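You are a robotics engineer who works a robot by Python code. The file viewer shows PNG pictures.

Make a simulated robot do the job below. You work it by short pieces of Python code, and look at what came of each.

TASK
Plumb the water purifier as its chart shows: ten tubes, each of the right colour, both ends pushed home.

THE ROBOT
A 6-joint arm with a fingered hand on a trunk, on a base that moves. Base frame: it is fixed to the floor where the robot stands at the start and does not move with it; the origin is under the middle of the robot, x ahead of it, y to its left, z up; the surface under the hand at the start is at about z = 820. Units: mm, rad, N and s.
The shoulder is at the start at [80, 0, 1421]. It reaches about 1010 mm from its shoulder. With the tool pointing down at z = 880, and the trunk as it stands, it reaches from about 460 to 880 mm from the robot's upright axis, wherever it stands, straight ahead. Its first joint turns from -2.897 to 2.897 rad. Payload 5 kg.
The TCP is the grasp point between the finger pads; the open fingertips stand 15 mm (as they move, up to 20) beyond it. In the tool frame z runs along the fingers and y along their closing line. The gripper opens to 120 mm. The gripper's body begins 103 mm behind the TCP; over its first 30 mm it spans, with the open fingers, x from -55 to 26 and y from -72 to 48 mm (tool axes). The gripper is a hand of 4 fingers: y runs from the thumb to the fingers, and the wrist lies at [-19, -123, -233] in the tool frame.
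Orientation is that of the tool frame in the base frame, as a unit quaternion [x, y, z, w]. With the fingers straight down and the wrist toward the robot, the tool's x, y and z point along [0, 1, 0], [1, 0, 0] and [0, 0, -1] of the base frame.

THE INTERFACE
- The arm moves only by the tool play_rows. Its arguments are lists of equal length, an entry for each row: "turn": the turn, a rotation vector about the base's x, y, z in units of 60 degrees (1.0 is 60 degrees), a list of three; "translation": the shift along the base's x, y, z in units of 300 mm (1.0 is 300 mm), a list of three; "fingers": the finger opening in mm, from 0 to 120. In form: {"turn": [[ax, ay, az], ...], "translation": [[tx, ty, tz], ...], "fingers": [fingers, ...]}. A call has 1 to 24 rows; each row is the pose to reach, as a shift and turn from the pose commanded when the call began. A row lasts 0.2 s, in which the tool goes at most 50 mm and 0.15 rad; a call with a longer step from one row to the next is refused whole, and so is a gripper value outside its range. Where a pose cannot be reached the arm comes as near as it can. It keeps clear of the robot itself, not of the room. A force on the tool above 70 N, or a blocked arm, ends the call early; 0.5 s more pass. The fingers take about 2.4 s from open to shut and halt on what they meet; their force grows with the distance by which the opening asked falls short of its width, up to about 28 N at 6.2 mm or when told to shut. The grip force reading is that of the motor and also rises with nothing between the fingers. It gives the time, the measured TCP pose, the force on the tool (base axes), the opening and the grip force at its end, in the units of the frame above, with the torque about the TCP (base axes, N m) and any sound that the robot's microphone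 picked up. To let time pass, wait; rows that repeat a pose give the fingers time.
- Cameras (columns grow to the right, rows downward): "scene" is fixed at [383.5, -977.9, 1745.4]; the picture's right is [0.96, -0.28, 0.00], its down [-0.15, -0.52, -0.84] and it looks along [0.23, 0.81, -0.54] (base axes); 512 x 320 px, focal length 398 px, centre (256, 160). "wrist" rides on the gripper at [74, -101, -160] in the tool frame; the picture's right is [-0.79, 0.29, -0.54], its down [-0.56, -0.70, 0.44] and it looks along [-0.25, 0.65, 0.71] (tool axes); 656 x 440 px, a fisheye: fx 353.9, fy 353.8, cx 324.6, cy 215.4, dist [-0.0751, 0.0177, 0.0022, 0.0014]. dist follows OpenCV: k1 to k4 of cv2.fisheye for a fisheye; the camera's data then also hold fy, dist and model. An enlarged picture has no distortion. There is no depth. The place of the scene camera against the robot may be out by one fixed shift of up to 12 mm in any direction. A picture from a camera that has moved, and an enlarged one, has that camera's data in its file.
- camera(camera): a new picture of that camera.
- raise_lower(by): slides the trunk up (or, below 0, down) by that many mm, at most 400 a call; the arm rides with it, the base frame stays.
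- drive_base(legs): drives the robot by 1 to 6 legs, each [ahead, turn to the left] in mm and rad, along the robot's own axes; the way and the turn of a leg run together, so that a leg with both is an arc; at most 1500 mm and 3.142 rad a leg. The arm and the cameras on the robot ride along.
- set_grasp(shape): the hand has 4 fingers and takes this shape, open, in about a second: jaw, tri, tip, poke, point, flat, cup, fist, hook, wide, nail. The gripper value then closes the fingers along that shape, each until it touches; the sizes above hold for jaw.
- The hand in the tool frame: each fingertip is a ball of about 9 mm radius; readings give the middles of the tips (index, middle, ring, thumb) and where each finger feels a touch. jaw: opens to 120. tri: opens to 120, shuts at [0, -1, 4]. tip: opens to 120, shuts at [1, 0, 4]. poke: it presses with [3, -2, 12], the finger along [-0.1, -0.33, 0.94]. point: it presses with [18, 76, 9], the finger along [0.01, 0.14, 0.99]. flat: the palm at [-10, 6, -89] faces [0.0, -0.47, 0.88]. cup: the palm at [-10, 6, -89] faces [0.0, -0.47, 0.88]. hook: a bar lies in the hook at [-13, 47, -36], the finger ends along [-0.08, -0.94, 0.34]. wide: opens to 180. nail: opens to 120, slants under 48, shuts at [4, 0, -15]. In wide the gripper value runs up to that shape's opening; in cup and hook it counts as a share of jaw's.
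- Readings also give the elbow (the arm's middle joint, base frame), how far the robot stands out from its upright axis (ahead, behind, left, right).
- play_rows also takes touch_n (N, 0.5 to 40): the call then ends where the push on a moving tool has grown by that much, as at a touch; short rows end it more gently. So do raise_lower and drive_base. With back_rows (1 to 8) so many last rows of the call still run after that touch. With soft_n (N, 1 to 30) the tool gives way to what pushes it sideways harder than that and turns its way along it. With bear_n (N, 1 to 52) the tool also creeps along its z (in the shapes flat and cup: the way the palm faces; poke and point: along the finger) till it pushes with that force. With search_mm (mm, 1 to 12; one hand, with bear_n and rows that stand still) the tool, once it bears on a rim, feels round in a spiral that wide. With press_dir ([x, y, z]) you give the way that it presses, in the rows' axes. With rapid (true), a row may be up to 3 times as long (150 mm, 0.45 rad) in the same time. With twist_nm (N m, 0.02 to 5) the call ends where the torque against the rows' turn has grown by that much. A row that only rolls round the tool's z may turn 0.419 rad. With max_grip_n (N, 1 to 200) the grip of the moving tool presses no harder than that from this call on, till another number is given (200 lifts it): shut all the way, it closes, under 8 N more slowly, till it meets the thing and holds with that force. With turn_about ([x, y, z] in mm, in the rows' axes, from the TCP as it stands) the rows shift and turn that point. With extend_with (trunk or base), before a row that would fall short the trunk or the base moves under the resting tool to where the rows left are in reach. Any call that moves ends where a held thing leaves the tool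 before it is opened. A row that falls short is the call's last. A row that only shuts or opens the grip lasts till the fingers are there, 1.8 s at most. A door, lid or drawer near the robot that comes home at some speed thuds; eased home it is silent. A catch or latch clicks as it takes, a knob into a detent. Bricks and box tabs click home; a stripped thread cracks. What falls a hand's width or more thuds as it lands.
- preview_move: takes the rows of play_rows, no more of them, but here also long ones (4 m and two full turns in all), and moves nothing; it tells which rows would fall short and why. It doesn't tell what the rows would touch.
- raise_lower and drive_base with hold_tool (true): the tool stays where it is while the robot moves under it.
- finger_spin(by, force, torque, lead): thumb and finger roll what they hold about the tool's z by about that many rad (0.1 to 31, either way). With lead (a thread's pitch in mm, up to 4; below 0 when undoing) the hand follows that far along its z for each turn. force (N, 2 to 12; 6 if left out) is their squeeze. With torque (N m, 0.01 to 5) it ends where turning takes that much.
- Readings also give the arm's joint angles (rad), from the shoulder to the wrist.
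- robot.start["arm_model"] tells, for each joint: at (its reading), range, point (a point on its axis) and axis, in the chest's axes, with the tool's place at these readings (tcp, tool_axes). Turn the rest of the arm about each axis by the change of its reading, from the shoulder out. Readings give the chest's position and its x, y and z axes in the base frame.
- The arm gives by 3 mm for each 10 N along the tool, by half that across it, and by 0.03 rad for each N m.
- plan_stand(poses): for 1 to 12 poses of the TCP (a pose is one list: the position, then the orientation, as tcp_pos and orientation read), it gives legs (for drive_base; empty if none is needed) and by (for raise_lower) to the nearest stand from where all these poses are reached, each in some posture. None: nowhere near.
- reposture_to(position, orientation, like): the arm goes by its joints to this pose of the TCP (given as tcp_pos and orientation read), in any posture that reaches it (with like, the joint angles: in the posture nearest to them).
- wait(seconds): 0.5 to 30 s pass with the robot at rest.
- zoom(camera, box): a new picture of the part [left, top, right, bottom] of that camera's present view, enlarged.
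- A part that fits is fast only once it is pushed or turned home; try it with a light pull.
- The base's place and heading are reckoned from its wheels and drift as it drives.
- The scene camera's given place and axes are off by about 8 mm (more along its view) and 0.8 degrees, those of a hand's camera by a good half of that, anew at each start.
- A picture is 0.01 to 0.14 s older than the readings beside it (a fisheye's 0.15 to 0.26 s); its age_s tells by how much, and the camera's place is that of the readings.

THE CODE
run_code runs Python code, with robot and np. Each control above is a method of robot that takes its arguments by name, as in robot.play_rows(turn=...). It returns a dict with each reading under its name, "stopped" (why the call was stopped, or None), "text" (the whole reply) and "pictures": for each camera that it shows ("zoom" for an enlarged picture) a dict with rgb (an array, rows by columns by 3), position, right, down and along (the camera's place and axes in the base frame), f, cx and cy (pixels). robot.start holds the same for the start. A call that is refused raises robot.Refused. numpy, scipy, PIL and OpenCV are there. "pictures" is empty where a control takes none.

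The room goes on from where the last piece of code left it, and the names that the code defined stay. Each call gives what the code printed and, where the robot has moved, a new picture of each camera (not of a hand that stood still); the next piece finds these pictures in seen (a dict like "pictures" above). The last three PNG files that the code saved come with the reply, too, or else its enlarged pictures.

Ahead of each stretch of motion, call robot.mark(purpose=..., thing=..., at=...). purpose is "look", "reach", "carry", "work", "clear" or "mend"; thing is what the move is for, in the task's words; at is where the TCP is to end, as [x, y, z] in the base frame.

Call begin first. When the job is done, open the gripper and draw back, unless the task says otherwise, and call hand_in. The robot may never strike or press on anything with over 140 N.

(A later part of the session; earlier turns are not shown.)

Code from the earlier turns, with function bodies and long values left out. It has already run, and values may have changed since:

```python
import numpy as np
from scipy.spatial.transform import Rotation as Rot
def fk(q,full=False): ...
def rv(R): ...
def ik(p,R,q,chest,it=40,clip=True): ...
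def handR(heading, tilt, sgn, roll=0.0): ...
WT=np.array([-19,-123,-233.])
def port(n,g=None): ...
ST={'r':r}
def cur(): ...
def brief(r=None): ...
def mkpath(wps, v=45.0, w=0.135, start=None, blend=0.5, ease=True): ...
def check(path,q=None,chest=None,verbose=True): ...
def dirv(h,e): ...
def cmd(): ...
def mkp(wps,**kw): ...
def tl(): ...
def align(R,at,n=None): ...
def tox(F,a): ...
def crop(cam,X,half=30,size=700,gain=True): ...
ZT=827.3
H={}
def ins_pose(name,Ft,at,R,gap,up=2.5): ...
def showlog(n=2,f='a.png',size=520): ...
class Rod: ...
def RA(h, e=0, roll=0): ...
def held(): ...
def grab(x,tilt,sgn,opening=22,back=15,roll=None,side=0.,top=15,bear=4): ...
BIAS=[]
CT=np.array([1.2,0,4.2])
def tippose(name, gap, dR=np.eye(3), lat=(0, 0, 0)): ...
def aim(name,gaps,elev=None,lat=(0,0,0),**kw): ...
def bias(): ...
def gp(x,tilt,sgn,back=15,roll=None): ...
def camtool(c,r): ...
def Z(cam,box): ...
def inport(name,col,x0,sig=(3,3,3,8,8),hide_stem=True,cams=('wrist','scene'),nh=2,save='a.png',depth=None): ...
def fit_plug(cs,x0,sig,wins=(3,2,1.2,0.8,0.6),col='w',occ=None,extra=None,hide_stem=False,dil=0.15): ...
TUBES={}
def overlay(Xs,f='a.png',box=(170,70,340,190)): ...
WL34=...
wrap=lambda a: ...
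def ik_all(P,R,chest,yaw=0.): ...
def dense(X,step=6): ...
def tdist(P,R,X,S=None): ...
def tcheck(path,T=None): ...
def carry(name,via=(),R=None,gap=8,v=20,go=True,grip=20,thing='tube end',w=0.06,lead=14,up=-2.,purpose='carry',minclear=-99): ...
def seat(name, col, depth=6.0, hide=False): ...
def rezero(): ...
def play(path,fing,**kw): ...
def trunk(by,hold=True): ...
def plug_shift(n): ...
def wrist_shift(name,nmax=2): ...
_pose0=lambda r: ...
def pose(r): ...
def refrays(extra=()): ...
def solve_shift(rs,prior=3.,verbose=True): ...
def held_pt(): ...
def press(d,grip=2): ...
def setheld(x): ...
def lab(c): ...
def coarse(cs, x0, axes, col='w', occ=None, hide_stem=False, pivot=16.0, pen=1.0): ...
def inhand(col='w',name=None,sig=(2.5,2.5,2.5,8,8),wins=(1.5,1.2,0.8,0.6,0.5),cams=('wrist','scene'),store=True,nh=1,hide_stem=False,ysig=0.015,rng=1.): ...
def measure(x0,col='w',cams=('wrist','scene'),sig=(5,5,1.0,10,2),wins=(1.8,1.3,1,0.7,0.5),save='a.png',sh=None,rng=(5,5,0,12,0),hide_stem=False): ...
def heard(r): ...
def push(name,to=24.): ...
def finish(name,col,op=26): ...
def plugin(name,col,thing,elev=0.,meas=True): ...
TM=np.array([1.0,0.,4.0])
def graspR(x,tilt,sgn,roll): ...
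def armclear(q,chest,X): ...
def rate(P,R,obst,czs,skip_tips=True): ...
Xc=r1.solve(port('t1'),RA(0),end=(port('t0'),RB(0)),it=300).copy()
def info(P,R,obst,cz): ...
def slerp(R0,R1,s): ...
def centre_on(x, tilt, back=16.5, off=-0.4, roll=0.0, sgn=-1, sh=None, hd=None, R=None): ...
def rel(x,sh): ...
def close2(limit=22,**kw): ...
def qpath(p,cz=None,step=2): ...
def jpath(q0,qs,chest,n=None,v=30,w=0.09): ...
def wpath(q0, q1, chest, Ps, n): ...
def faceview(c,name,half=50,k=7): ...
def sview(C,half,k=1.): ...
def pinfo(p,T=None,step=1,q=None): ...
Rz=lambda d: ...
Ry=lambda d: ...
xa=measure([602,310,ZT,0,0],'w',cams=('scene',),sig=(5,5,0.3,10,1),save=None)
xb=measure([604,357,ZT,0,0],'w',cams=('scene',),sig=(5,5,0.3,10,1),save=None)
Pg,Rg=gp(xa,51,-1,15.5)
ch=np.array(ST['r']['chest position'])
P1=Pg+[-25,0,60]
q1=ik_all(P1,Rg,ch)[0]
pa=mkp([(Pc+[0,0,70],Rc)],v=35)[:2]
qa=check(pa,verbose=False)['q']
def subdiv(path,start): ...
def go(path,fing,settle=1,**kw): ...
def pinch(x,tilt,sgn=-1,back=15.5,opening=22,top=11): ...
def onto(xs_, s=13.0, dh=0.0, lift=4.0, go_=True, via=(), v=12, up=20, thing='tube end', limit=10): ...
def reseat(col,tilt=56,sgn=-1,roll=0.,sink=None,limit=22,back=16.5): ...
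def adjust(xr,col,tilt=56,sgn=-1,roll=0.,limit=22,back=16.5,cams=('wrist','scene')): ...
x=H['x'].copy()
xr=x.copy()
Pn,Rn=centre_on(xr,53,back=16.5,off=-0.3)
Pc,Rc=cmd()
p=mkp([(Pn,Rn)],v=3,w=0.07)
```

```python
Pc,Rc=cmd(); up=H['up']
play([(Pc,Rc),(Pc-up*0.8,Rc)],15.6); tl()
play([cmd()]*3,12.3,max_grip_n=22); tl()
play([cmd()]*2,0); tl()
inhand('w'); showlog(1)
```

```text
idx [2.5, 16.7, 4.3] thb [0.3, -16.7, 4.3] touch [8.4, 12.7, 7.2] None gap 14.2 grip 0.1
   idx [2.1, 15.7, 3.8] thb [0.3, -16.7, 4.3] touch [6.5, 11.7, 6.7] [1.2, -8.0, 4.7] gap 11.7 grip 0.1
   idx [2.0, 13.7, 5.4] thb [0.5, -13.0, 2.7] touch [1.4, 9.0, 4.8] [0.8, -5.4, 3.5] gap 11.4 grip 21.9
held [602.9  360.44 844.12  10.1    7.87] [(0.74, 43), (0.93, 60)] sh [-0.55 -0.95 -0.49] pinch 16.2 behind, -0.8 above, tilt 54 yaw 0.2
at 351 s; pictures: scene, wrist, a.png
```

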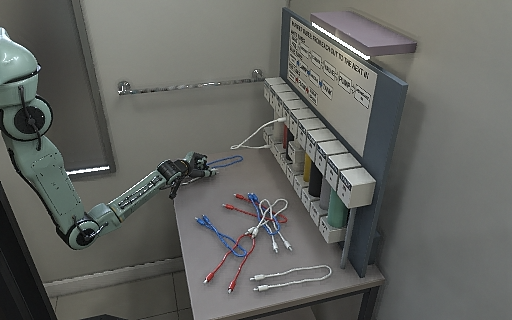

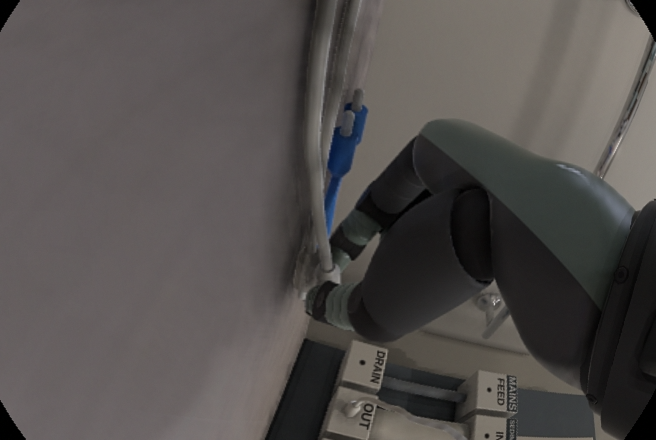

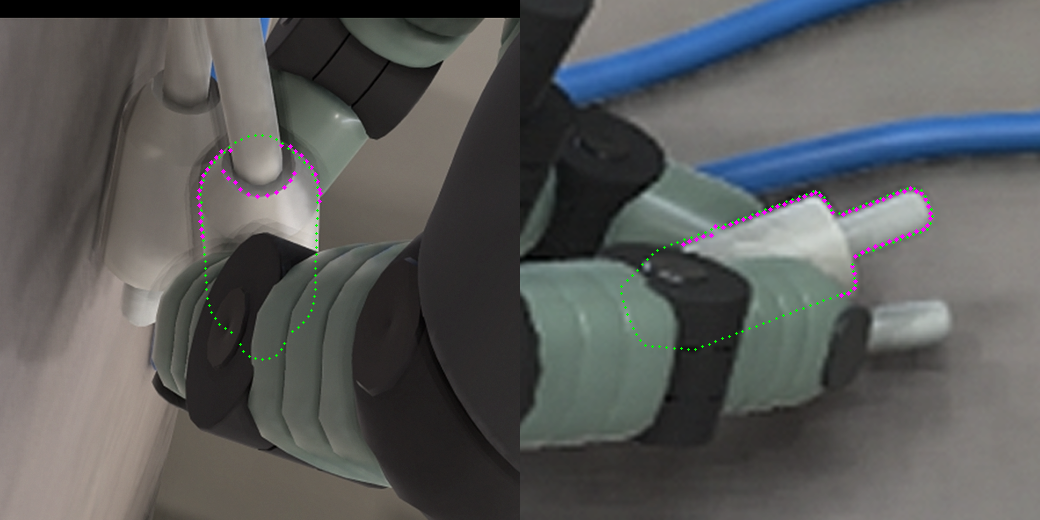

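```python
def liftcheck(d=(0,0,14),at=None,thing='tube end',limit=22):
    Pc,Rc=cmd(); d=np.array(d,float); robot.mark(purpose='carry',thing=thing,at=np.round(at if at is not None else Pc+d).tolist())
    r=play([(Pc+d*s,Rc) for s in (0.3,0.7,1)],0,max_grip_n=limit); tl(); return held() and r['grasp_force']>0.75*limit
if liftcheck((0,2,18),port('t1')-[30,0,0],'white tube end to SEDIMENT IN'):
    ok=carry('t1',via=[((600,385,960),0.5),((640,410,1090),1.0),((770,405,1118),1.0)],R=handR(0,54,-1,-5),v=28,grip=24,up=-2,lead=10,thing='white tube end to SEDIMENT IN')
    if ok: inhand('w','t1'); showlog(1)
```

```text
idx [2.0, 13.7, 5.4] thb [-0.2, -13.7, 2.7] touch [1.2, 8.5, 4.5] [1.6, -6.2, 4.0] gap 10.7 grip 10.2
at 352 s; pictures: scene, wrist
```

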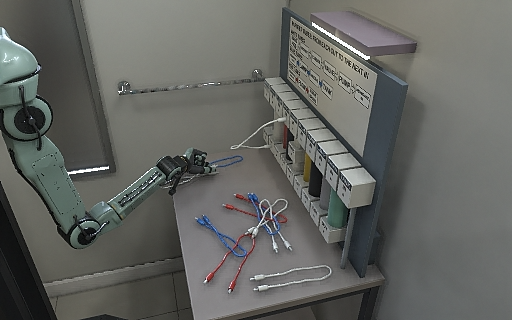

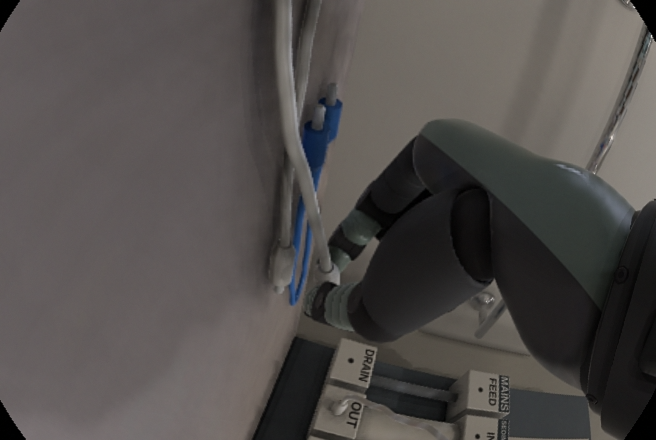

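```python
inhand('w')
xb=measure([604,360,ZT,0,0],'w',sig=(5,5,0.3,10,1),rng=(6,7,0,10,0),save='b.png')
def onto(xs_,s=13.,dh=0.,lift=4.,go_=True,via=(),v=12,up=20,thing='tube end',limit=10,elev=-1,press=0.3):
    S=xs_[:3]-s*dirv(xs_[3],xs_[4])+[0,0,14.6]; Pc,Rc=cmd(); Rt=align(H['dR']@Rc,H['at'],dirv(xs_[3]+dh,elev))
    Pt=S-Rt@held_pt()-H['b']+[0,0,max(0,np.sin(np.radians(elev)))*(23.7-H['back'])]; Rn=H['dR'].T@Rt
    w=[(Pc+[0,0,up],Rc,0.7)] if up else []
    p=mkp(w+list(via)+[(Pt+[0,0,lift],Rn),(Pt+[0,0,-press],Rn,0.3)],v=v,w=0.07); ck=check(p); tcheck(p)
    if go_ and ck['ok']:
        robot.mark(purpose='work',thing='seat the '+thing+' deeper in the pinch',at=(Pt+H['b']).round().tolist()); r=play(p+p[-1:]*2,0,max_grip_n=limit); print(' on twin',r.get('mean force'),r['stopped']); tl(); return held()
onto(xb,s=15,dh=6,up=0,elev=7,limit=22)
Pc,Rc=cmd(); up=H['up']
play([(Pc,Rc),(Pc-up*0.8,Rc)],15.6); tl()
play([cmd()]*3,12.3,max_grip_n=22); tl()
play([cmd()]*2,0); tl()
ok=liftcheck((0,2,14),port('t1')-[30,0,0],'white tube end to SEDIMENT IN'); inhand('w'); showlog(1)
```

```text
held [603.08 361.94 859.73   9.8    5.75] [(0.67, 45), (0.8, 56)] sh [-0.09 -0.26  2.07] pinch 15.9 behind, -0.1 above, tilt 56 yaw -0.1 
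plug [604.4  361.53 827.69   0.86  -0.85] [(0.13, 95), (0.92, 85)] sd [0.07 0.15 0.1  0.52 0.32]
rows 4 bad [] margin 0.75 jump 0.05 |q6|min 0.62 hand 7 (3, 16) arm 93 qend [-0.58  0.01  1.78  0.39 -0.62 -1.68]
  tubes: ['BL 13 (row 3, ball 0, [566. 405. 826.])']
 on twin [-0.34, -0.06, -0.22] None
   idx [2.0, 13.7, 5.4] thb [-0.2, -13.7, 2.7] touch [0.5, 7.5, 6.1] [1.3, -7.1, 3.1] gap 10.9 grip 10.3
   idx [1.8, 16.2, 4.4] thb [-0.4, -17.4, 3.6] touch None None gap 12.9 grip 0.0
   idx [1.7, 14.2, 5.5] thb [0.2, -17.0, 2.8] touch [0.9, 8.0, 4.3] [1.2, -7.2, 3.2] gap 13.1 grip 0.1
   idx [2.1, 13.6, 5.8] thb [-0.2, -14.9, 3.0] touch [1.0, 8.4, 3.3] [0.5, -7.8, 3.0] gap 12.4 grip 9.3
   idx [2.1, 13.6, 5.8] thb [-0.2, -14.9, 3.0] touch [1.6, 7.7, 4.2] [0.2, -7.0, 2.6] gap 12.4 grip 10.4
held [605.04 363.14 859.12   7.75   9.95] [(0.74, 47), (0.92, 60)] sh [-0.33 -0.53 -0.87] pinch 15.7 behind, -0.8 above, tilt 54 yaw 0.8
at 358 s; pictures: scene, wrist, b.png, a.png
```

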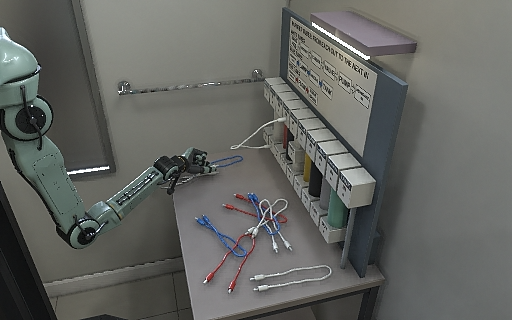

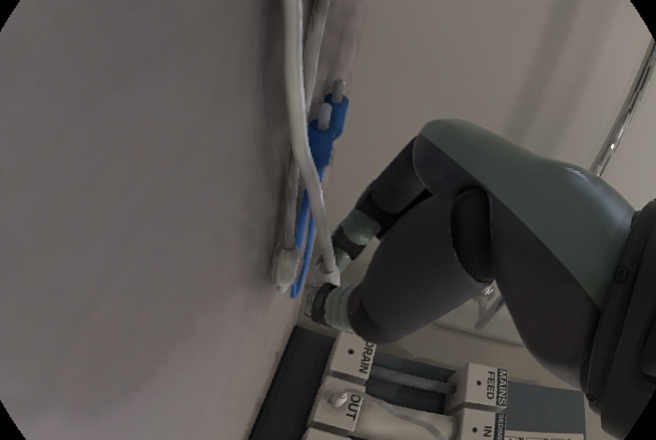

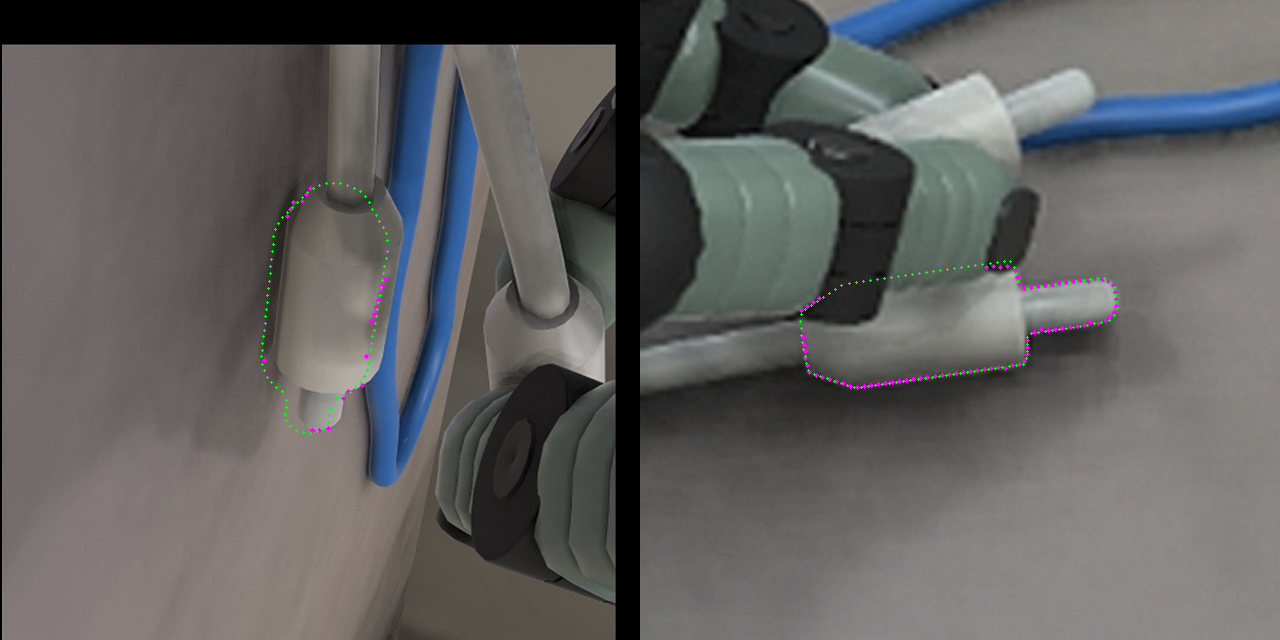

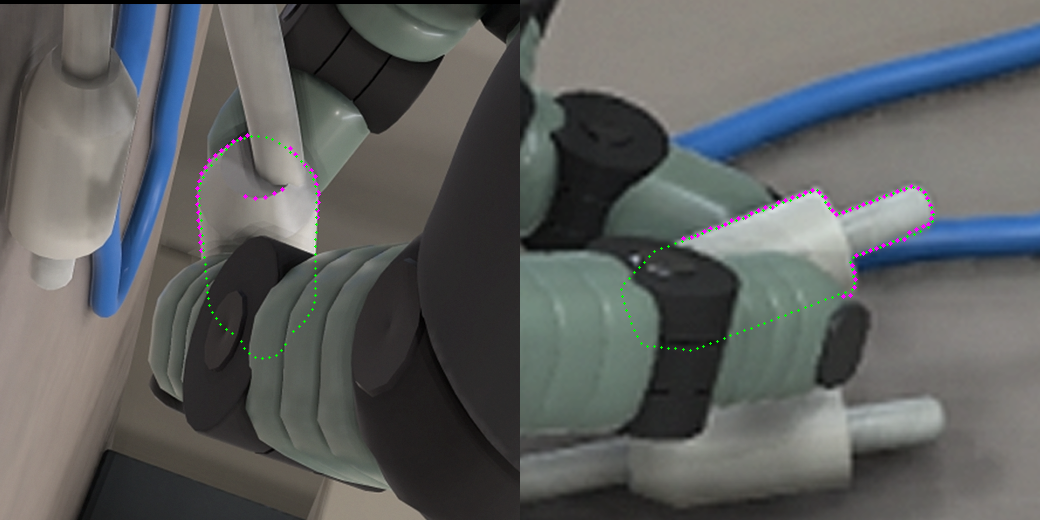

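```python
import inspect
names=[k for k,v in globals().items() if callable(v) and getattr(v,'__module__',None) in (None,'__main__',__name__) ]
print(names)
r=robot.camera(camera='scene'); 
from PIL import Image
Image.fromarray(r['pictures']['scene']['rgb']).resize((1024,640)).save('s.png')
r=robot.camera(camera='wrist'); 
Image.fromarray(r['pictures']['wrist']['rgb']).save('w.png')
print(r['text'][:1500])
```

```text
['camR', 'ray', 'proj', 'onplane', 'tri', 'Z', 'warp', 'topmap', 'scene_tiles', 'rodr', 'fk', 'rv', 'ik', 'ik_all', 'handR', 'tl', 'pose', 'sd_env', 'clear_hand', 'clear_arm', 'ik_one', 'ik_fast', 'margin', 'zoom_at', 'port', 'fix', 'meta', 'facepatch', 'find_hole', 'see_ports', 'upd', 'cur', 'brief', 'mkpath', 'rows', 'check', 'play', 'load', 'bundle', 'basis', 'sil', 'pts3', 'siluv', 'dirv', 'fit_plug', 'draw_plug', 'shot', 'revview', 'lm', 'rawshot', 'vkey', 'setboxes', 'measure', 'grasp_pose', 'cmd', 'mkp', 'unzoom', 'ontool', 'tipsW', 'inplug', 'showtips', 'pics', 'NRM', 'align', 'ins_pose', 'tox', 'thumb_chain', 'occl', 'rearcirc', 'show', 'inhand', 'tiperr', 'tocmd', 'crop', 'look', 'maps', 'gp', 'reach', 'grab', 'lift', 'held', 'carry', 'addports', 'reyaw', 'midc', 'qfor', 'ring', 'frame', 'silf', 'showlog', 'aim', 'feed', 'push', 'wcam', 'Rod', 'RA', 'RB', 'overlay', 'touchmid', 'toolview', '_play', 'wrist_shift', 'tippose', 'bias', 'f', 'camtool', 'inport', 'finish', 'wrap', 'dense', 'tdist', 'tcheck', 'seat', 'rezero', 'trunk', '_ws', 'plug_shift', '_pose0', 'refrays', 'solve_shift', 'held_pt', 'onto', 'press', 'setheld', 'centre_on', 'lab', 'coarse', 'heard', 'plugin', 'graspR', 'armclear', 'rate', 'info', 'slerp', 'rel', 'close2', 'qpath', 'jpath', 'wpath', 'faceview', 'sview', 'pinfo', 'Rz', 'Ry', 'subdiv', 'go', 'pinch', 'reseat', 'adjust', 'liftcheck']
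taken
at 358 s; pictures: s.png, w.png
```

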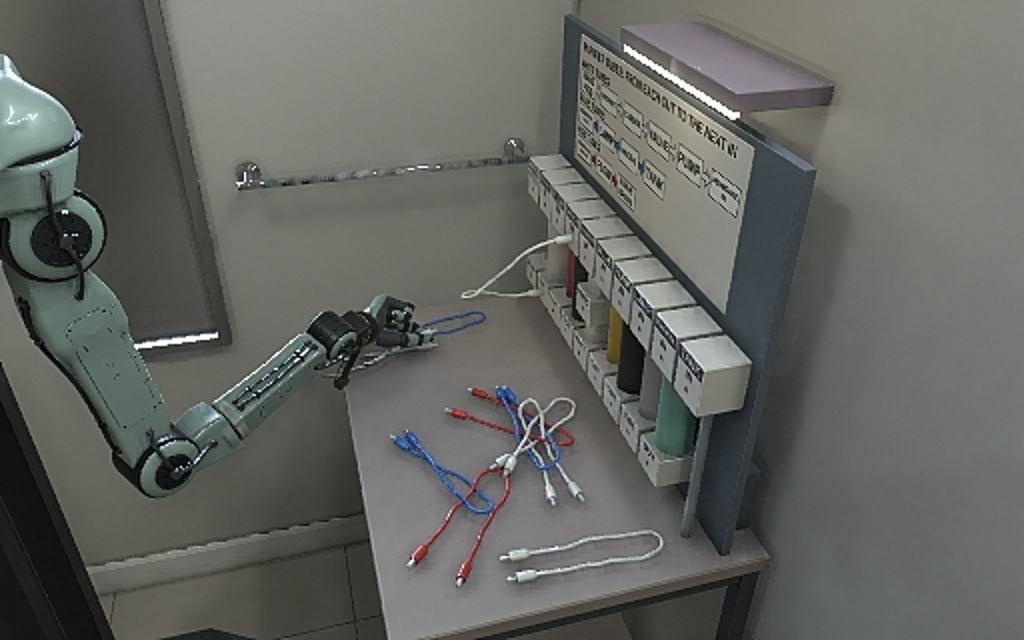

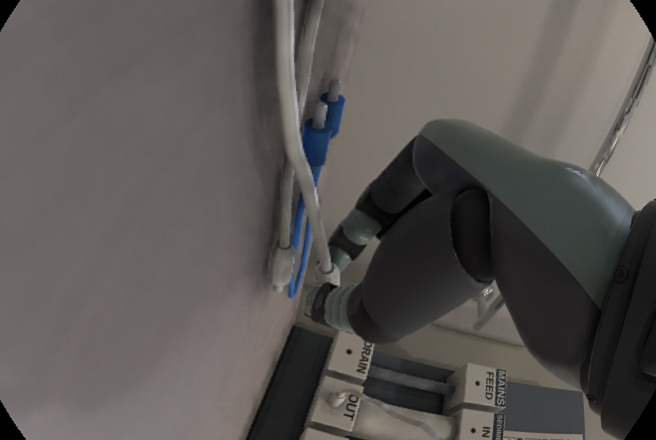

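```python
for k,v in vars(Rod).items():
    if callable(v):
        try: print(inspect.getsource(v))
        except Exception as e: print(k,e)
print(type(WL34),np.shape(WL34)); print(np.round(WL34,1) if hasattr(WL34,'shape') else WL34); print(np.round(Xc)); print(np.round(TUBES['T2']))
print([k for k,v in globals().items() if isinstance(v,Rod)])
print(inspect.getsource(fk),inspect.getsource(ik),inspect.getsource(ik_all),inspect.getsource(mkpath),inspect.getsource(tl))
```

```text
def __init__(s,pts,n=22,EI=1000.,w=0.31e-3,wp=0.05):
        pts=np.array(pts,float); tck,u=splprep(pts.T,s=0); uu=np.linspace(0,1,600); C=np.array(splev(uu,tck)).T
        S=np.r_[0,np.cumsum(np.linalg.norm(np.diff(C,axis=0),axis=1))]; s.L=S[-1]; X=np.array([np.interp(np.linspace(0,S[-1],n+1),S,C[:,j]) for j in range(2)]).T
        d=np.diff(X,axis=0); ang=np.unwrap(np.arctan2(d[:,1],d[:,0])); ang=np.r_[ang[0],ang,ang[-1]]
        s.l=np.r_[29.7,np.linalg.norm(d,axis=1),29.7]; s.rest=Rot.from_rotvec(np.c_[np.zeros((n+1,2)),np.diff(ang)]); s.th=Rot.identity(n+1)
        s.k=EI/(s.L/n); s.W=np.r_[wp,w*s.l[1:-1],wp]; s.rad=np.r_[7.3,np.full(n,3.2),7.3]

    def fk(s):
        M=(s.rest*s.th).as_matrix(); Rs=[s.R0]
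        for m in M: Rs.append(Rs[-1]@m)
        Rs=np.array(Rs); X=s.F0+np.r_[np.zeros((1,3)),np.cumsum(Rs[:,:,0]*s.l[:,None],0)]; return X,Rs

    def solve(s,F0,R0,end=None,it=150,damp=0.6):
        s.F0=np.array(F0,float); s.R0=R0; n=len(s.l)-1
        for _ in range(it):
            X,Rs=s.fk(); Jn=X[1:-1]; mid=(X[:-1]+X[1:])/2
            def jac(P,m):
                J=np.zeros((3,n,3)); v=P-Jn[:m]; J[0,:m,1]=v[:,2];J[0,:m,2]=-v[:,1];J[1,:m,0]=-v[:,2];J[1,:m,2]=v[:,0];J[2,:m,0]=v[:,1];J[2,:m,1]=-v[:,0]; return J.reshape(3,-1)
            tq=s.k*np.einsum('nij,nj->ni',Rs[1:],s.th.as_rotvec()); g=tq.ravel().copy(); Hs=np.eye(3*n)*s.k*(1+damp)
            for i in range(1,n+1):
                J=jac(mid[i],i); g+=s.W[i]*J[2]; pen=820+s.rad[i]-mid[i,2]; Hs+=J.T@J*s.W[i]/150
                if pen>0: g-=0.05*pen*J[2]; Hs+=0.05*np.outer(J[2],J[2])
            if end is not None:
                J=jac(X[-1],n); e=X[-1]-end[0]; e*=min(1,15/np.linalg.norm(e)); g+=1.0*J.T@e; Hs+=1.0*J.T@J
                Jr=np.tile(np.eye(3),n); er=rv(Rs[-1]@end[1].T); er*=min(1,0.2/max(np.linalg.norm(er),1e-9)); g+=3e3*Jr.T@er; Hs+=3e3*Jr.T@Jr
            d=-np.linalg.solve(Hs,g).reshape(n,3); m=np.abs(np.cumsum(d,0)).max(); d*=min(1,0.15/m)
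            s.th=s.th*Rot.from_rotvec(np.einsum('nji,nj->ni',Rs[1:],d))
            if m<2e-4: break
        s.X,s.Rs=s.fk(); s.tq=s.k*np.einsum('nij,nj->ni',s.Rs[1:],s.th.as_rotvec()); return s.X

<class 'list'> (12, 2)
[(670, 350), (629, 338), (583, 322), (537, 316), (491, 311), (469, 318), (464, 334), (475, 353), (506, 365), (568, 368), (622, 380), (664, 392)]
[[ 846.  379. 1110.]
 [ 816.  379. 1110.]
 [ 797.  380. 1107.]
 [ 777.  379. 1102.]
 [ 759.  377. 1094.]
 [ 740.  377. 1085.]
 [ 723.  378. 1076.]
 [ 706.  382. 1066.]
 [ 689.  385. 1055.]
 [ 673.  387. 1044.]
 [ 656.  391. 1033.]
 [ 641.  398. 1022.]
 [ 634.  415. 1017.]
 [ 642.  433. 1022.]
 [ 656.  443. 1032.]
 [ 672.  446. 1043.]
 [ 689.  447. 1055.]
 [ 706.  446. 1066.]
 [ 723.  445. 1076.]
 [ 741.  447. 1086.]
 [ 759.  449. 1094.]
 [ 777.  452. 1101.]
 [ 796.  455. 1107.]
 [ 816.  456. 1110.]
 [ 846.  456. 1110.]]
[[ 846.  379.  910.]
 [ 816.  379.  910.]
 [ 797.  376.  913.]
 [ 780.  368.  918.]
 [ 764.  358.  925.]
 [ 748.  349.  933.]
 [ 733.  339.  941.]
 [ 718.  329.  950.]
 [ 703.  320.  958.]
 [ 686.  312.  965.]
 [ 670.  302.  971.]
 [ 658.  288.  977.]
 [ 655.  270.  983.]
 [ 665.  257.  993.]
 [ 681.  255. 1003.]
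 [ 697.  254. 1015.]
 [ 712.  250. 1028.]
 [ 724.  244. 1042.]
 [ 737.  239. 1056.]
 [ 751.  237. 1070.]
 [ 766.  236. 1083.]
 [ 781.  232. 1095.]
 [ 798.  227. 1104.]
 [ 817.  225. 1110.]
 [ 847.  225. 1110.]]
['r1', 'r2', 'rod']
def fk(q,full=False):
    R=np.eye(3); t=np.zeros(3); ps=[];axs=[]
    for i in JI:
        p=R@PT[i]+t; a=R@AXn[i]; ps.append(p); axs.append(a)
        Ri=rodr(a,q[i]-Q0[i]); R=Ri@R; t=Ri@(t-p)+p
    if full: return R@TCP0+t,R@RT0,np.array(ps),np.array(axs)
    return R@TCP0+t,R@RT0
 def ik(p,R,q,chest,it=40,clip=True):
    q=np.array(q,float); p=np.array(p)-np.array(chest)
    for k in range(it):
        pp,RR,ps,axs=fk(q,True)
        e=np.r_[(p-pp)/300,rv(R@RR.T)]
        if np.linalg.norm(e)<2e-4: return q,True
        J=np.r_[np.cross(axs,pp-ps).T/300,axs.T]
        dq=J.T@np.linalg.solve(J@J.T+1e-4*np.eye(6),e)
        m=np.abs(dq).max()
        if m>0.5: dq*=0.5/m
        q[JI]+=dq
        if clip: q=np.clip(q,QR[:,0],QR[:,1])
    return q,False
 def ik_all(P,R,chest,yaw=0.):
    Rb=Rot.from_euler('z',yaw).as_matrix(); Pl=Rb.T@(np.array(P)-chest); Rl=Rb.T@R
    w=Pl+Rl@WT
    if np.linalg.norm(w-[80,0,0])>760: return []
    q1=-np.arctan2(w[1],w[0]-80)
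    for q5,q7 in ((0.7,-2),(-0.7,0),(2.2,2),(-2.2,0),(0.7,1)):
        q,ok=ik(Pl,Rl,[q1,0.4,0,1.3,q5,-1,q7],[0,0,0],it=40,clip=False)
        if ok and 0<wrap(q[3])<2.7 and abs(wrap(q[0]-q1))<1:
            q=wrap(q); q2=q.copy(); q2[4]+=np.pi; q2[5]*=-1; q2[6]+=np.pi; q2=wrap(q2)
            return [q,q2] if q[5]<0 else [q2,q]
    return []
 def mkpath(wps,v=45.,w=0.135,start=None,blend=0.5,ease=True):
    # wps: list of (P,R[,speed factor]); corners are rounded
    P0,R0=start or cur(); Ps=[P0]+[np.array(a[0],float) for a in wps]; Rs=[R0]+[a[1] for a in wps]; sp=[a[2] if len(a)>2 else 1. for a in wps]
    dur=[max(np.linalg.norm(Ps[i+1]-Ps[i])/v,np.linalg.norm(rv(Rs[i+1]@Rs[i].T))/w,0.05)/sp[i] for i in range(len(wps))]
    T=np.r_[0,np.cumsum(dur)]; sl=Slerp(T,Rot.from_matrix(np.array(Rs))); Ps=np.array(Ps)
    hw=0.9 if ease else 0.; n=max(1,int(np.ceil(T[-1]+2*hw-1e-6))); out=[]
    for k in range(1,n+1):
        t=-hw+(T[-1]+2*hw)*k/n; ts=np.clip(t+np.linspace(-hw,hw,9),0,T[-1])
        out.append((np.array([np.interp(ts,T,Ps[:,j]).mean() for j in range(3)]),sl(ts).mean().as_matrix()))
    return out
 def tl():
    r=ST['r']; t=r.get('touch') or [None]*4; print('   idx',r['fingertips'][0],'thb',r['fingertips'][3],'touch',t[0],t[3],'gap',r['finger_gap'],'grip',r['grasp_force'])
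at 358 s; pictures: none, as the robot has not moved
```

```python
def simcarry(pts,poses,EI=900,verbose=True,rod=None,mirror=False):
    rod=rod or Rod(pts,EI=EI); out=[]
    for F,h,e,ro in poses:
        X=rod.solve(F,RA(h,e,ro),it=120); Rr=Rot.from_euler('ZYX',[h,-e,ro],degrees=True).as_matrix(); Pp=np.array(F)-16*Rr[:,0]
        mid=(X[:-1]+X[1:])/2; Fz=-rod.W+0.05*np.clip(820+rod.rad-mid[:,2],0,None)*(np.arange(len(mid))>0)
        M=np.cross(mid-Pp,np.c_[0*Fz,0*Fz,Fz]).sum(0); a=rod.Rs[-1][:,0]
        out.append((M@Rr[:,1],M,X[-1],tox(X[-1],a)))
        if verbose: print(np.round(F),ro,'M',M.round(1),'about pinch %.1f'%(M@Rr[:,1]),'end',tox(X[-1],a).round(),'xmin %.0f'%X[:,0].min())
    return rod,out
print(Rod(WL34).L)
for ro in (0,-40,-60,-80):
    print('roll',ro)
    poses=[((605,363,860),5,5,0),((612,375,900),3,2,ro*0.4),((620,385,960),0,0,ro*0.8),((640,400,1030),0,0,ro),((670,405,1090),0,0,ro),((750,400,1115),0,0,ro),((830,379,1110),0,0,ro),((847,379,1110),0,0,ro)]
    simcarry(WL34,poses)
```

```text
442.66805556413794
roll 0
[605 363 860] 0 M [ 0.5 -3.4  0. ] about pinch -3.4 end [608. 407. 827.   7.   3.] xmin 372
[612 375 900] 0.0 M [ 0.  -7.4  0. ] about pinch -7.3 end [624. 427. 826.   9.   2.] xmin 389
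[620 385 960] 0.0 M [ -1.5 -12.4   0. ] about pinch -12.4 end [643. 482. 825.  24.  -3.] xmin 425
[ 640  400 1030] 0 M [ -1.7 -13.3   0. ] about pinch -13.3 end [646. 496. 820.  28. -24.] xmin 446
[ 670  405 1090] 0 M [ -1.9 -14.2   0. ] about pinch -14.2 end [643. 487. 816.  32. -45.] xmin 477
[ 750  400 1115] 0 M [ -2.  -14.9   0. ] about pinch -14.9 end [706. 474. 815.  35. -54.] xmin 560
[ 830  379 1110] 0 M [ -2.  -14.7   0. ] about pinch -14.7 end [789. 455. 815.  34. -52.] xmin 639
[ 847  379 1110] 0 M [ -2.  -14.7   0. ] about pinch -14.7 end [806. 455. 815.  34. -52.] xmin 656
roll -40
[605 363 860] 0 M [ 0.5 -3.4  0. ] about pinch -3.4 end [608. 407. 827.   7.   3.] xmin 372
[612 375 900] -16.0 M [ 0.4 -6.7  0. ] about pinch -6.5 end [626. 419. 826.   6.   1.] xmin 389
[620 385 960] -32.0 M [ -0.9 -11.6   0. ] about pinch -9.8 end [657. 445. 825.  14.  -4.] xmin 423
[ 640  400 1030] -40 M [ -0.9 -12.9   0. ] about pinch -9.9 end [666. 454. 820.  15. -24.] xmin 444
[ 670  405 1090] -40 M [ -1.  -13.8   0. ] about pinch -10.5 end [661. 450. 816.  17. -45.] xmin 473
[ 750  400 1115] -40 M [ -1.1 -14.4   0. ] about pinch -11.1 end [721. 441. 815.  18. -54.] xmin 554
[ 830  379 1110] -40 M [ -1.1 -14.3   0. ] about pinch -10.9 end [805. 421. 815.  18. -53.] xmin 634
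[ 847  379 1110] -40 M [ -1.1 -14.3   0. ] about pinch -10.9 end [822. 421. 815.  18. -53.] xmin 651
roll -60
[605 363 860] 0 M [ 0.5 -3.4  0. ] about pinch -3.4 end [608. 407. 827.   7.   3.] xmin 372
[612 375 900] -24.0 M [ 0.6 -6.3  0. ] about pinch -5.8 end [626. 415. 826.   5.   0.] xmin 388
[620 385 960] -48.0 M [ -0.6 -11.2   0. ] about pinch -7.5 end [660. 427. 825.   9.  -4.] xmin 422
[ 640  400 1030] -60 M [ -0.6 -12.8   0. ] about pinch -6.4 end [672. 433. 820.   9. -24.] xmin 444
[ 670  405 1090] -60 M [ -0.6 -13.7   0. ] about pinch -6.8 end [665. 432. 816.  10. -45.] xmin 472
[ 750  400 1115] -60 M [ -0.6 -14.3   0. ] about pinch -7.2 end [725. 424. 815.  11. -55.] xmin 553
[ 830  379 1110] -60 M [ -0.6 -14.2   0. ] about pinch -7.1 end [809. 404. 815.  11. -53.] xmin 633
[ 847  379 1110] -60 M [ -0.6 -14.2   0. ] about pinch -7.1 end [826. 404. 815.  11. -53.] xmin 650
roll -80
[605 363 860] 0 M [ 0.5 -3.4  0. ] about pinch -3.4 end [608. 407. 827.   7.   3.] xmin 372
[612 375 900] -32.0 M [ 0.7 -5.9  0. ] about pinch -5.1 end [626. 411. 826.   4.   0.] xmin 387
[620 385 960] -64.0 M [ -0.4 -10.9   0. ] about pinch -4.8 end [662. 411. 825.   5.  -4.] xmin 421
[ 640  400 1030] -80 M [ -0.2 -12.8   0. ] about pinch -2.2 end [675. 411. 820.   3. -24.] xmin 444
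[ 670  405 1090] -80 M [ -0.2 -13.6   0. ] about pinch -2.4 end [667. 414. 816.   3. -45.] xmin 472
[ 750  400 1115] -80 M [ 7.  21.5  0. ] about pinch 3.7 end [707. 407. 791.   4. -64.] xmin 555
[ 830  379 1110] -80 M [ -0.2 -14.1   0. ] about pinch -2.5 end [811. 387. 815.   4. -53.] xmin 632
[ 847  379 1110] -80 M [ -0.2 -14.1   0. ] about pinch -2.5 end [828. 387. 815.   4. -53.] xmin 649
at 358 s; pictures: none, as the robot has not moved
```

```python
print(ST['r']['text'])
T2d=dense(TUBES['T2'])
for n in ('t0','t1'):
    for ro in (-80,-70,-62,-55,-45,0,45,65,80):
        P,R=ins_pose(n,H['Ft'],H['at'],handR(0,54,-1,ro),-24,up=0)
        print(n,ro,'D %.0f'%np.linalg.norm(P+R@WT-[80,0,1335]),(P+R@WT).round(),info(P-[10,0,0],R,T2d,1335), len(ik_all(P,R,np.array([0,0,1335]))))
```

```text
time: 357.5
tcp_pos: [587.1, 360.6, 859.4]
orientation: [-0.052, 0.848, 0.03, 0.526]
wrist_force: [-0.3, 0.1, -0.2]
ft_torque: [0.01, -0.01, 0.01]
finger_gap: 12.4
grasp_force: 10.4
shape: tip
fingertips: [[2.1, 13.6, 5.8], [-11.0, -3.1, -69.0], [-33.7, -6.3, -76.3], [-0.2, -14.9, 3.0]]
touch: [[1.6, 7.7, 4.2], -, -, [0.2, -7.0, 2.6]]
joint angles: [-0.586, 0.028, 0.0, 1.806, 0.356, -0.667, -1.649]
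elbow: [119.4, 29.2, 927.8]
joints allow a turn about the tool's z of: [0.524, -2.269]
trunk travel left (down, up): [-615.0, 225.0]
robot x, y, heading: [0.0, -2.3, -0.003]
stands out: [608.0, 296.0, 403.0, 338.0]
chest position: [0.2, -0.3, 1335.2]
chest axes: [[1.0, 0.0, 0.0], [0.0, 1.0, -0.0001], [0.0, 0.0001, 1.0]]
t0 -80 D 829 [ 659.  588. 1256.] env 7(17) tube 177(0) no ik 0
t0 -70 D 808 [ 659.  561. 1277.] env 7(17) tube 182(0) no ik 0
t0 -62 D 791 [ 659.  536. 1290.] env 7(17) tube 187(0) no ik 0
t0 -55 D 775 [ 659.  514. 1299.] env 7(17) tube 191(0) no ik 0
t0 -45 D 753 [ 659.  480. 1306.] env 7(17) tube 197(0) 0.41 [ 0.45 -0.39 -1.17 -1.47] | 0.11 [0.45 2.75 1.17 1.68] arm 125/288 0
t0 0 D 673 [ 660.  334. 1266.] env 7(17) tube 147(16) 0.95 [ 1.18  0.21 -1.06 -1.36] | -0.06 [ 1.18 -2.93  1.06  1.78] arm 165/184 2
t0 45 D 666 [ 660.  260. 1135.] env 7(17) tube 53(15) 1.18 [ 1.22  1.06 -0.5  -1.56] | 0.78 [ 1.22 -2.09  0.5   1.58] arm 141/67 2
t0 65 D 691 [ 660.  263. 1066.] env 7(17) tube 5(15) 0.70 [ 1.07  2.04 -0.4  -2.3 ] | 1.03 [ 1.07 -1.11  0.4   0.84] arm 143/18 2
t0 80 D 718 [ 660.  281. 1018.] env 8(16) tube -30(15) 0.15 [ 0.87  2.71 -0.57 -2.79] | 0.84 [ 0.87 -0.43  0.57  0.35] arm 143/-16 2
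t1 -80 D 776 [ 659.  511. 1256.] env 7(17) tube 141(1) no ik 0
t1 -70 D 757 [ 659.  484. 1277.] env 7(17) tube 146(3) 0.29 [ 0.33 -0.68 -1.3  -1.61] | 0.29 [0.33 2.46 1.3  1.54] arm 121/276 0
t1 -62 D 741 [ 660.  459. 1290.] env 7(17) tube 140(3) 0.61 [ 0.64 -0.55 -1.38 -1.67] | 0.27 [0.64 2.59 1.38 1.47] arm 145/262 2
t1 -55 D 727 [ 660.  437. 1299.] env 7(17) tube 135(3) 0.61 [ 0.8  -0.45 -1.4  -1.67] | 0.18 [0.8  2.69 1.4  1.47] arm 168/252 2
t1 -45 D 707 [ 660.  403. 1306.] env 7(17) tube 128(3) 0.60 [ 0.96 -0.31 -1.4  -1.64] | 0.04 [0.96 2.83 1.4  1.5 ] arm 186/238 2
t1 0 D 639 [ 660.  257. 1266.] env 7(17) tube 98(4) 0.83 [ 1.37  0.3  -1.17 -1.43] | 0.02 [ 1.37 -2.84  1.17  1.71] arm 165/165 2
t1 45 D 641 [ 661.  183. 1135.] env 7(17) tube 37(13) 1.21 [ 1.36  1.09 -0.63 -1.55] | 0.81 [ 1.36 -2.05  0.63  1.59] arm 141/77 2
t1 65 D 666 [ 661.  186. 1066.] env 7(17) tube 3(13) 0.95 [ 1.22  1.84 -0.48 -2.05] | 1.18 [ 1.22 -1.3   0.48  1.09] arm 142/44 2
t1 80 D 692 [ 661.  204. 1018.] env 7(16) tube -19(13) 0.37 [ 1.06  2.49 -0.56 -2.52] | 1.03 [ 1.06 -0.65  0.56  0.62] arm 142/9 2
at 358 s; pictures: none, as the robot has not moved
```

```python
robot.mark(purpose='carry',thing='white tube end for MAINS FEED / SEDIMENT IN',at=[830,379,1110])
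r=play([cmd()]*2,7.5,max_grip_n=200); tl(); print(r['time'])
```

```text
idx [2.1, 13.6, 5.8] thb [-0.2, -14.9, 3.0] touch [1.8, 8.7, 4.1] [1.0, -6.9, 2.7] gap 12.4 grip 10.1
358.3
at 358 s; pictures: scene, wrist
```

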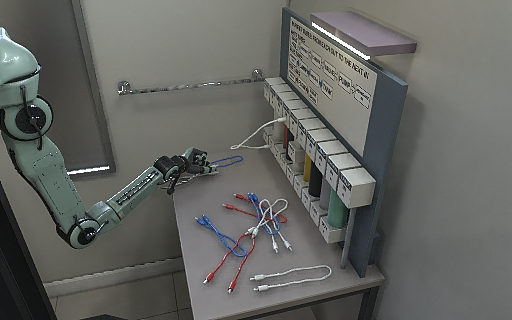

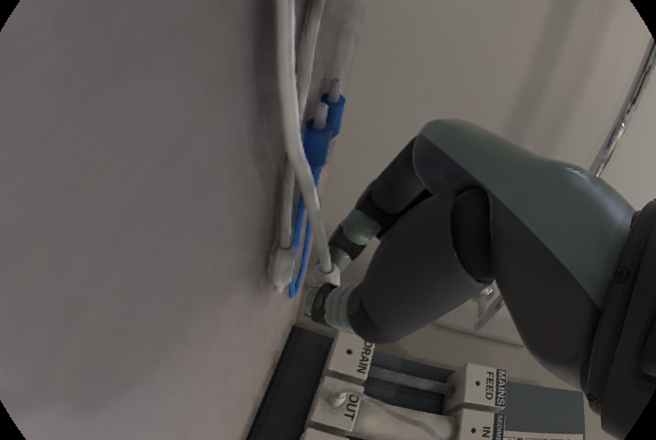

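```python
print(xb)
xb2=measure(xb,'w',sig=(3,3,0.7,6,1.5),rng=(3,3,0,6,0))
inhand('w'); print(H['b'],bias())
```

```text
[604.4  361.53 827.69   0.86  -0.85]
plug [604.62 363.37 827.22  -2.58   0.46] [(0.72, 95), (0.97, 79)] sd [0.07 0.1  0.06 0.23 0.17]
held [605.24 363.82 858.99   7.94   9.29] [(0.8, 46), (0.92, 60)] sh [ 0.23 -0.2   0.17] pinch 15.9 behind, -0.7 above, tilt 54 yaw 1.0 
[ 1.58 -0.22 -2.26] [ 1.58 -0.22 -2.26]
at 358 s; pictures: a.png
```

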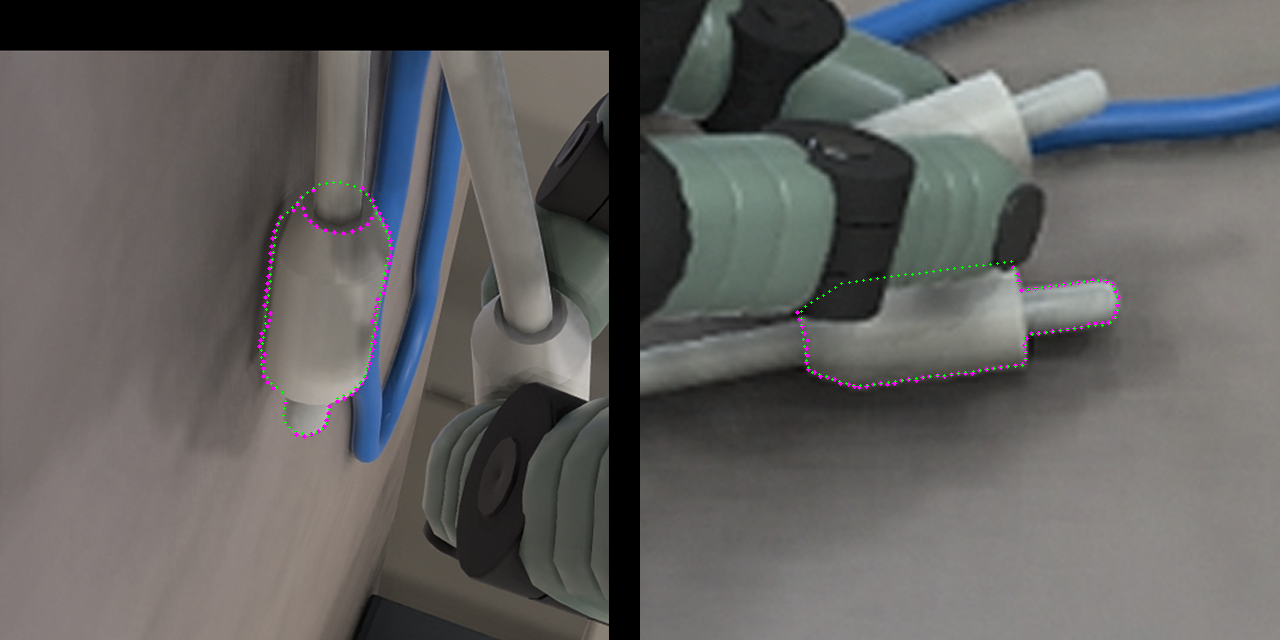

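```python
def adjust(xr,col,tilt=56,sgn=-1,roll=0.,limit=22,back=16.5,cams=('wrist','scene'),off=-1.2,close=True):
    x=measure(xr,col,cams=cams,sig=(3,3,3,8,8),rng=(4,2,3,6,6),sh=np.zeros(3)); o=rel(x,np.zeros(3)); H['x']=x; Pc,Rc=cmd(); P,R=cur()
    if abs(o[2])>4.5 or abs(o[1])>4: print('CHECK'); return False
    if not close: return o
    a=dirv(x[3],x[4]); up=np.cross(a,R[:,1]); up*=np.sign(-up@R[:,2]); d=a*(o[0]-back)*(abs(o[0]-back)>1.2)+up*(off-o[2])*(abs(o[2]-off)>0.4)
    if np.linalg.norm(d)>0: play([(Pc+d,Rc)]*2,18.5)
    ok=close2(limit); setheld(x)
    if ok: inhand(col,cams=cams); showlog(1,'b.png')
    return ok
xb=xb2
ok=onto(xb,s=15,dh=7,up=0,elev=7,limit=22,thing='white tube end')
inhand('w')
x=H['x'].copy(); Pc,Rc=cmd(); P,R=cur(); F=np.array(ST['r'].get('mean force')); print(F,P-Pc)
```

```text
rows 5 bad [] margin 0.76 jump 0.06 |q6|min 0.64 hand 15 (4, 16) arm 100 qend [-0.62  0.03  1.78  0.24 -0.64 -1.5 ]
  tubes: ['BL 11 (row 4, ball 0, [566. 405. 826.])']
 on twin [0.8, 0.17, 1.34] None
   idx [2.1, 13.6, 5.8] thb [-0.2, -14.9, 3.0] touch [1.3, 8.9, 4.9] [1.2, -6.8, 2.6] gap 11.4 grip 9.4
held [605.65 365.91 844.98   5.1    5.62] [(0.46, 46), (0.94, 62)] sh [-0.62 -0.53 -0.48] pinch 15.8 behind, -1.3 above, tilt 55 yaw 1.6 
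[0.8  0.17 1.34] [ 2.58  0.82 -1.27]
at 360 s; pictures: scene, wrist, 1045_zoom.png, 1046_zoom.png
```

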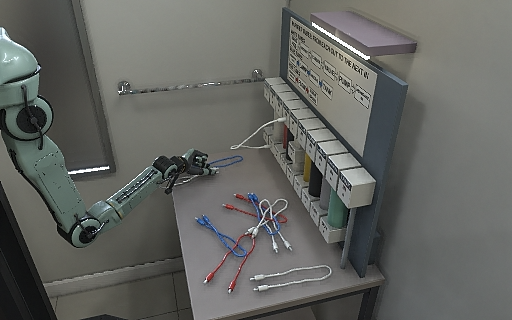

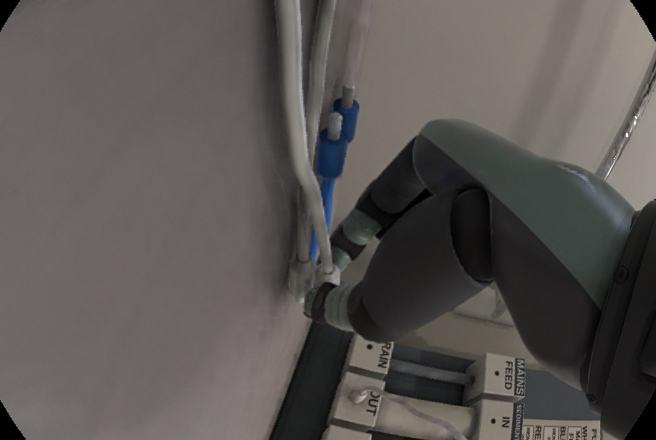

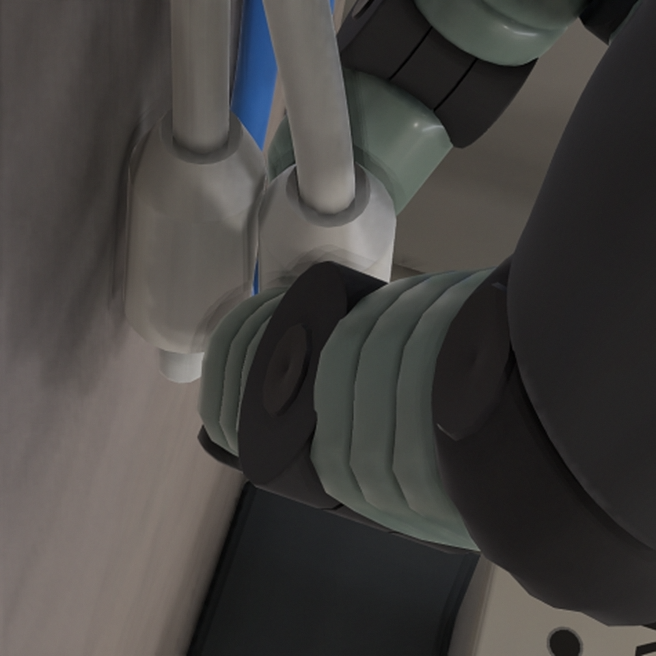

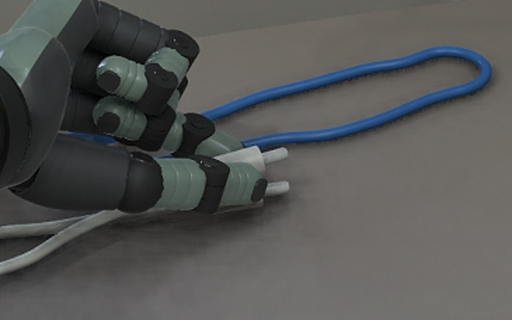

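```python
ok=reseat('w',tilt=56.5,limit=24); print(ok)
```

```text
idx [2.0, 18.9, 5.3] thb [-0.9, -18.8, 3.9] touch None None gap 18.1 grip 0.1
plug [604.58 369.37 843.5   14.94   5.95] [(0.69, 48), (0.97, 64)] sd [0.11 0.37 0.24 0.62 0.53]
  tips: 19.6 behind, -0.1 to +y, 0.6 above; tilt 55 yaw 10
   idx [1.6, 11.4, 4.2] thb [-0.3, -9.4, 3.1] touch None [3.9, -9.6, 7.6] gap 3.3 grip 0.0
False
at 365 s; pictures: scene, wrist, a.png
```

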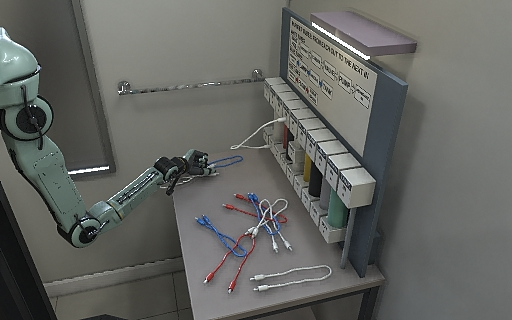

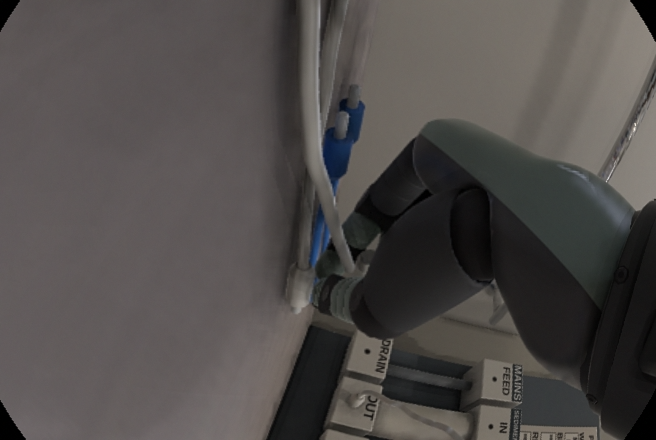

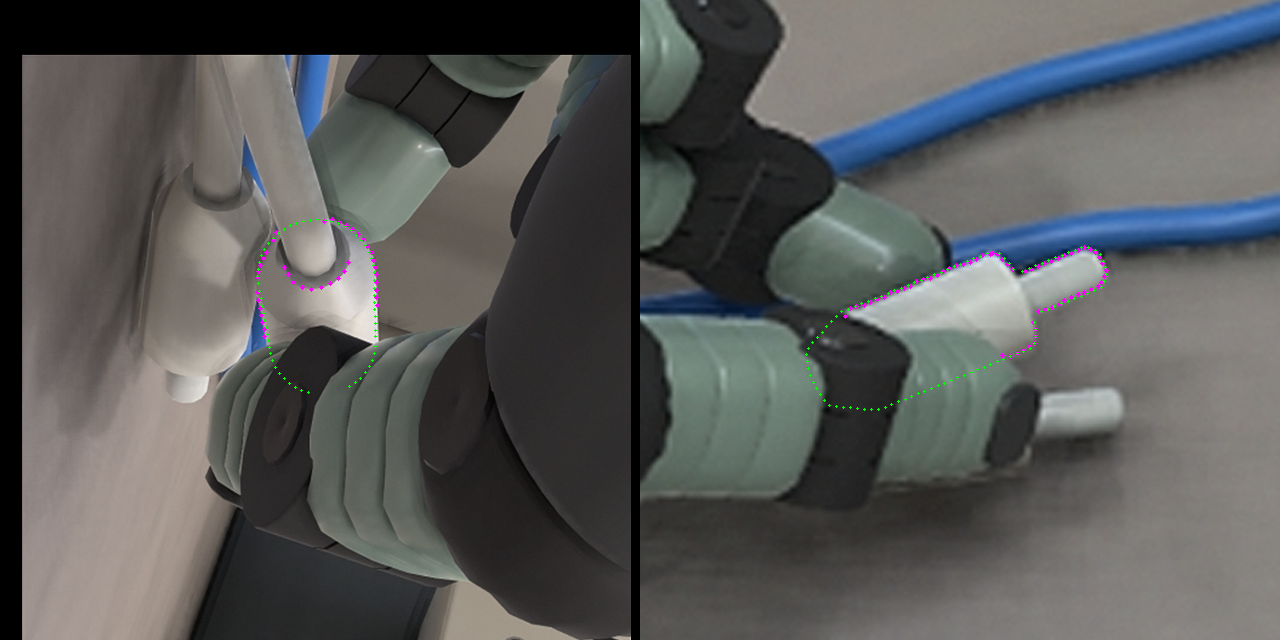

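```python
P,R=cur(); print(P); C=P+R@TM
Image.fromarray(np.hstack([crop('wrist',C,45),crop('scene',C,45)])).save('a.png')
```

```text
[587.6 363.3 844.3]
at 366 s; pictures: a.png
```

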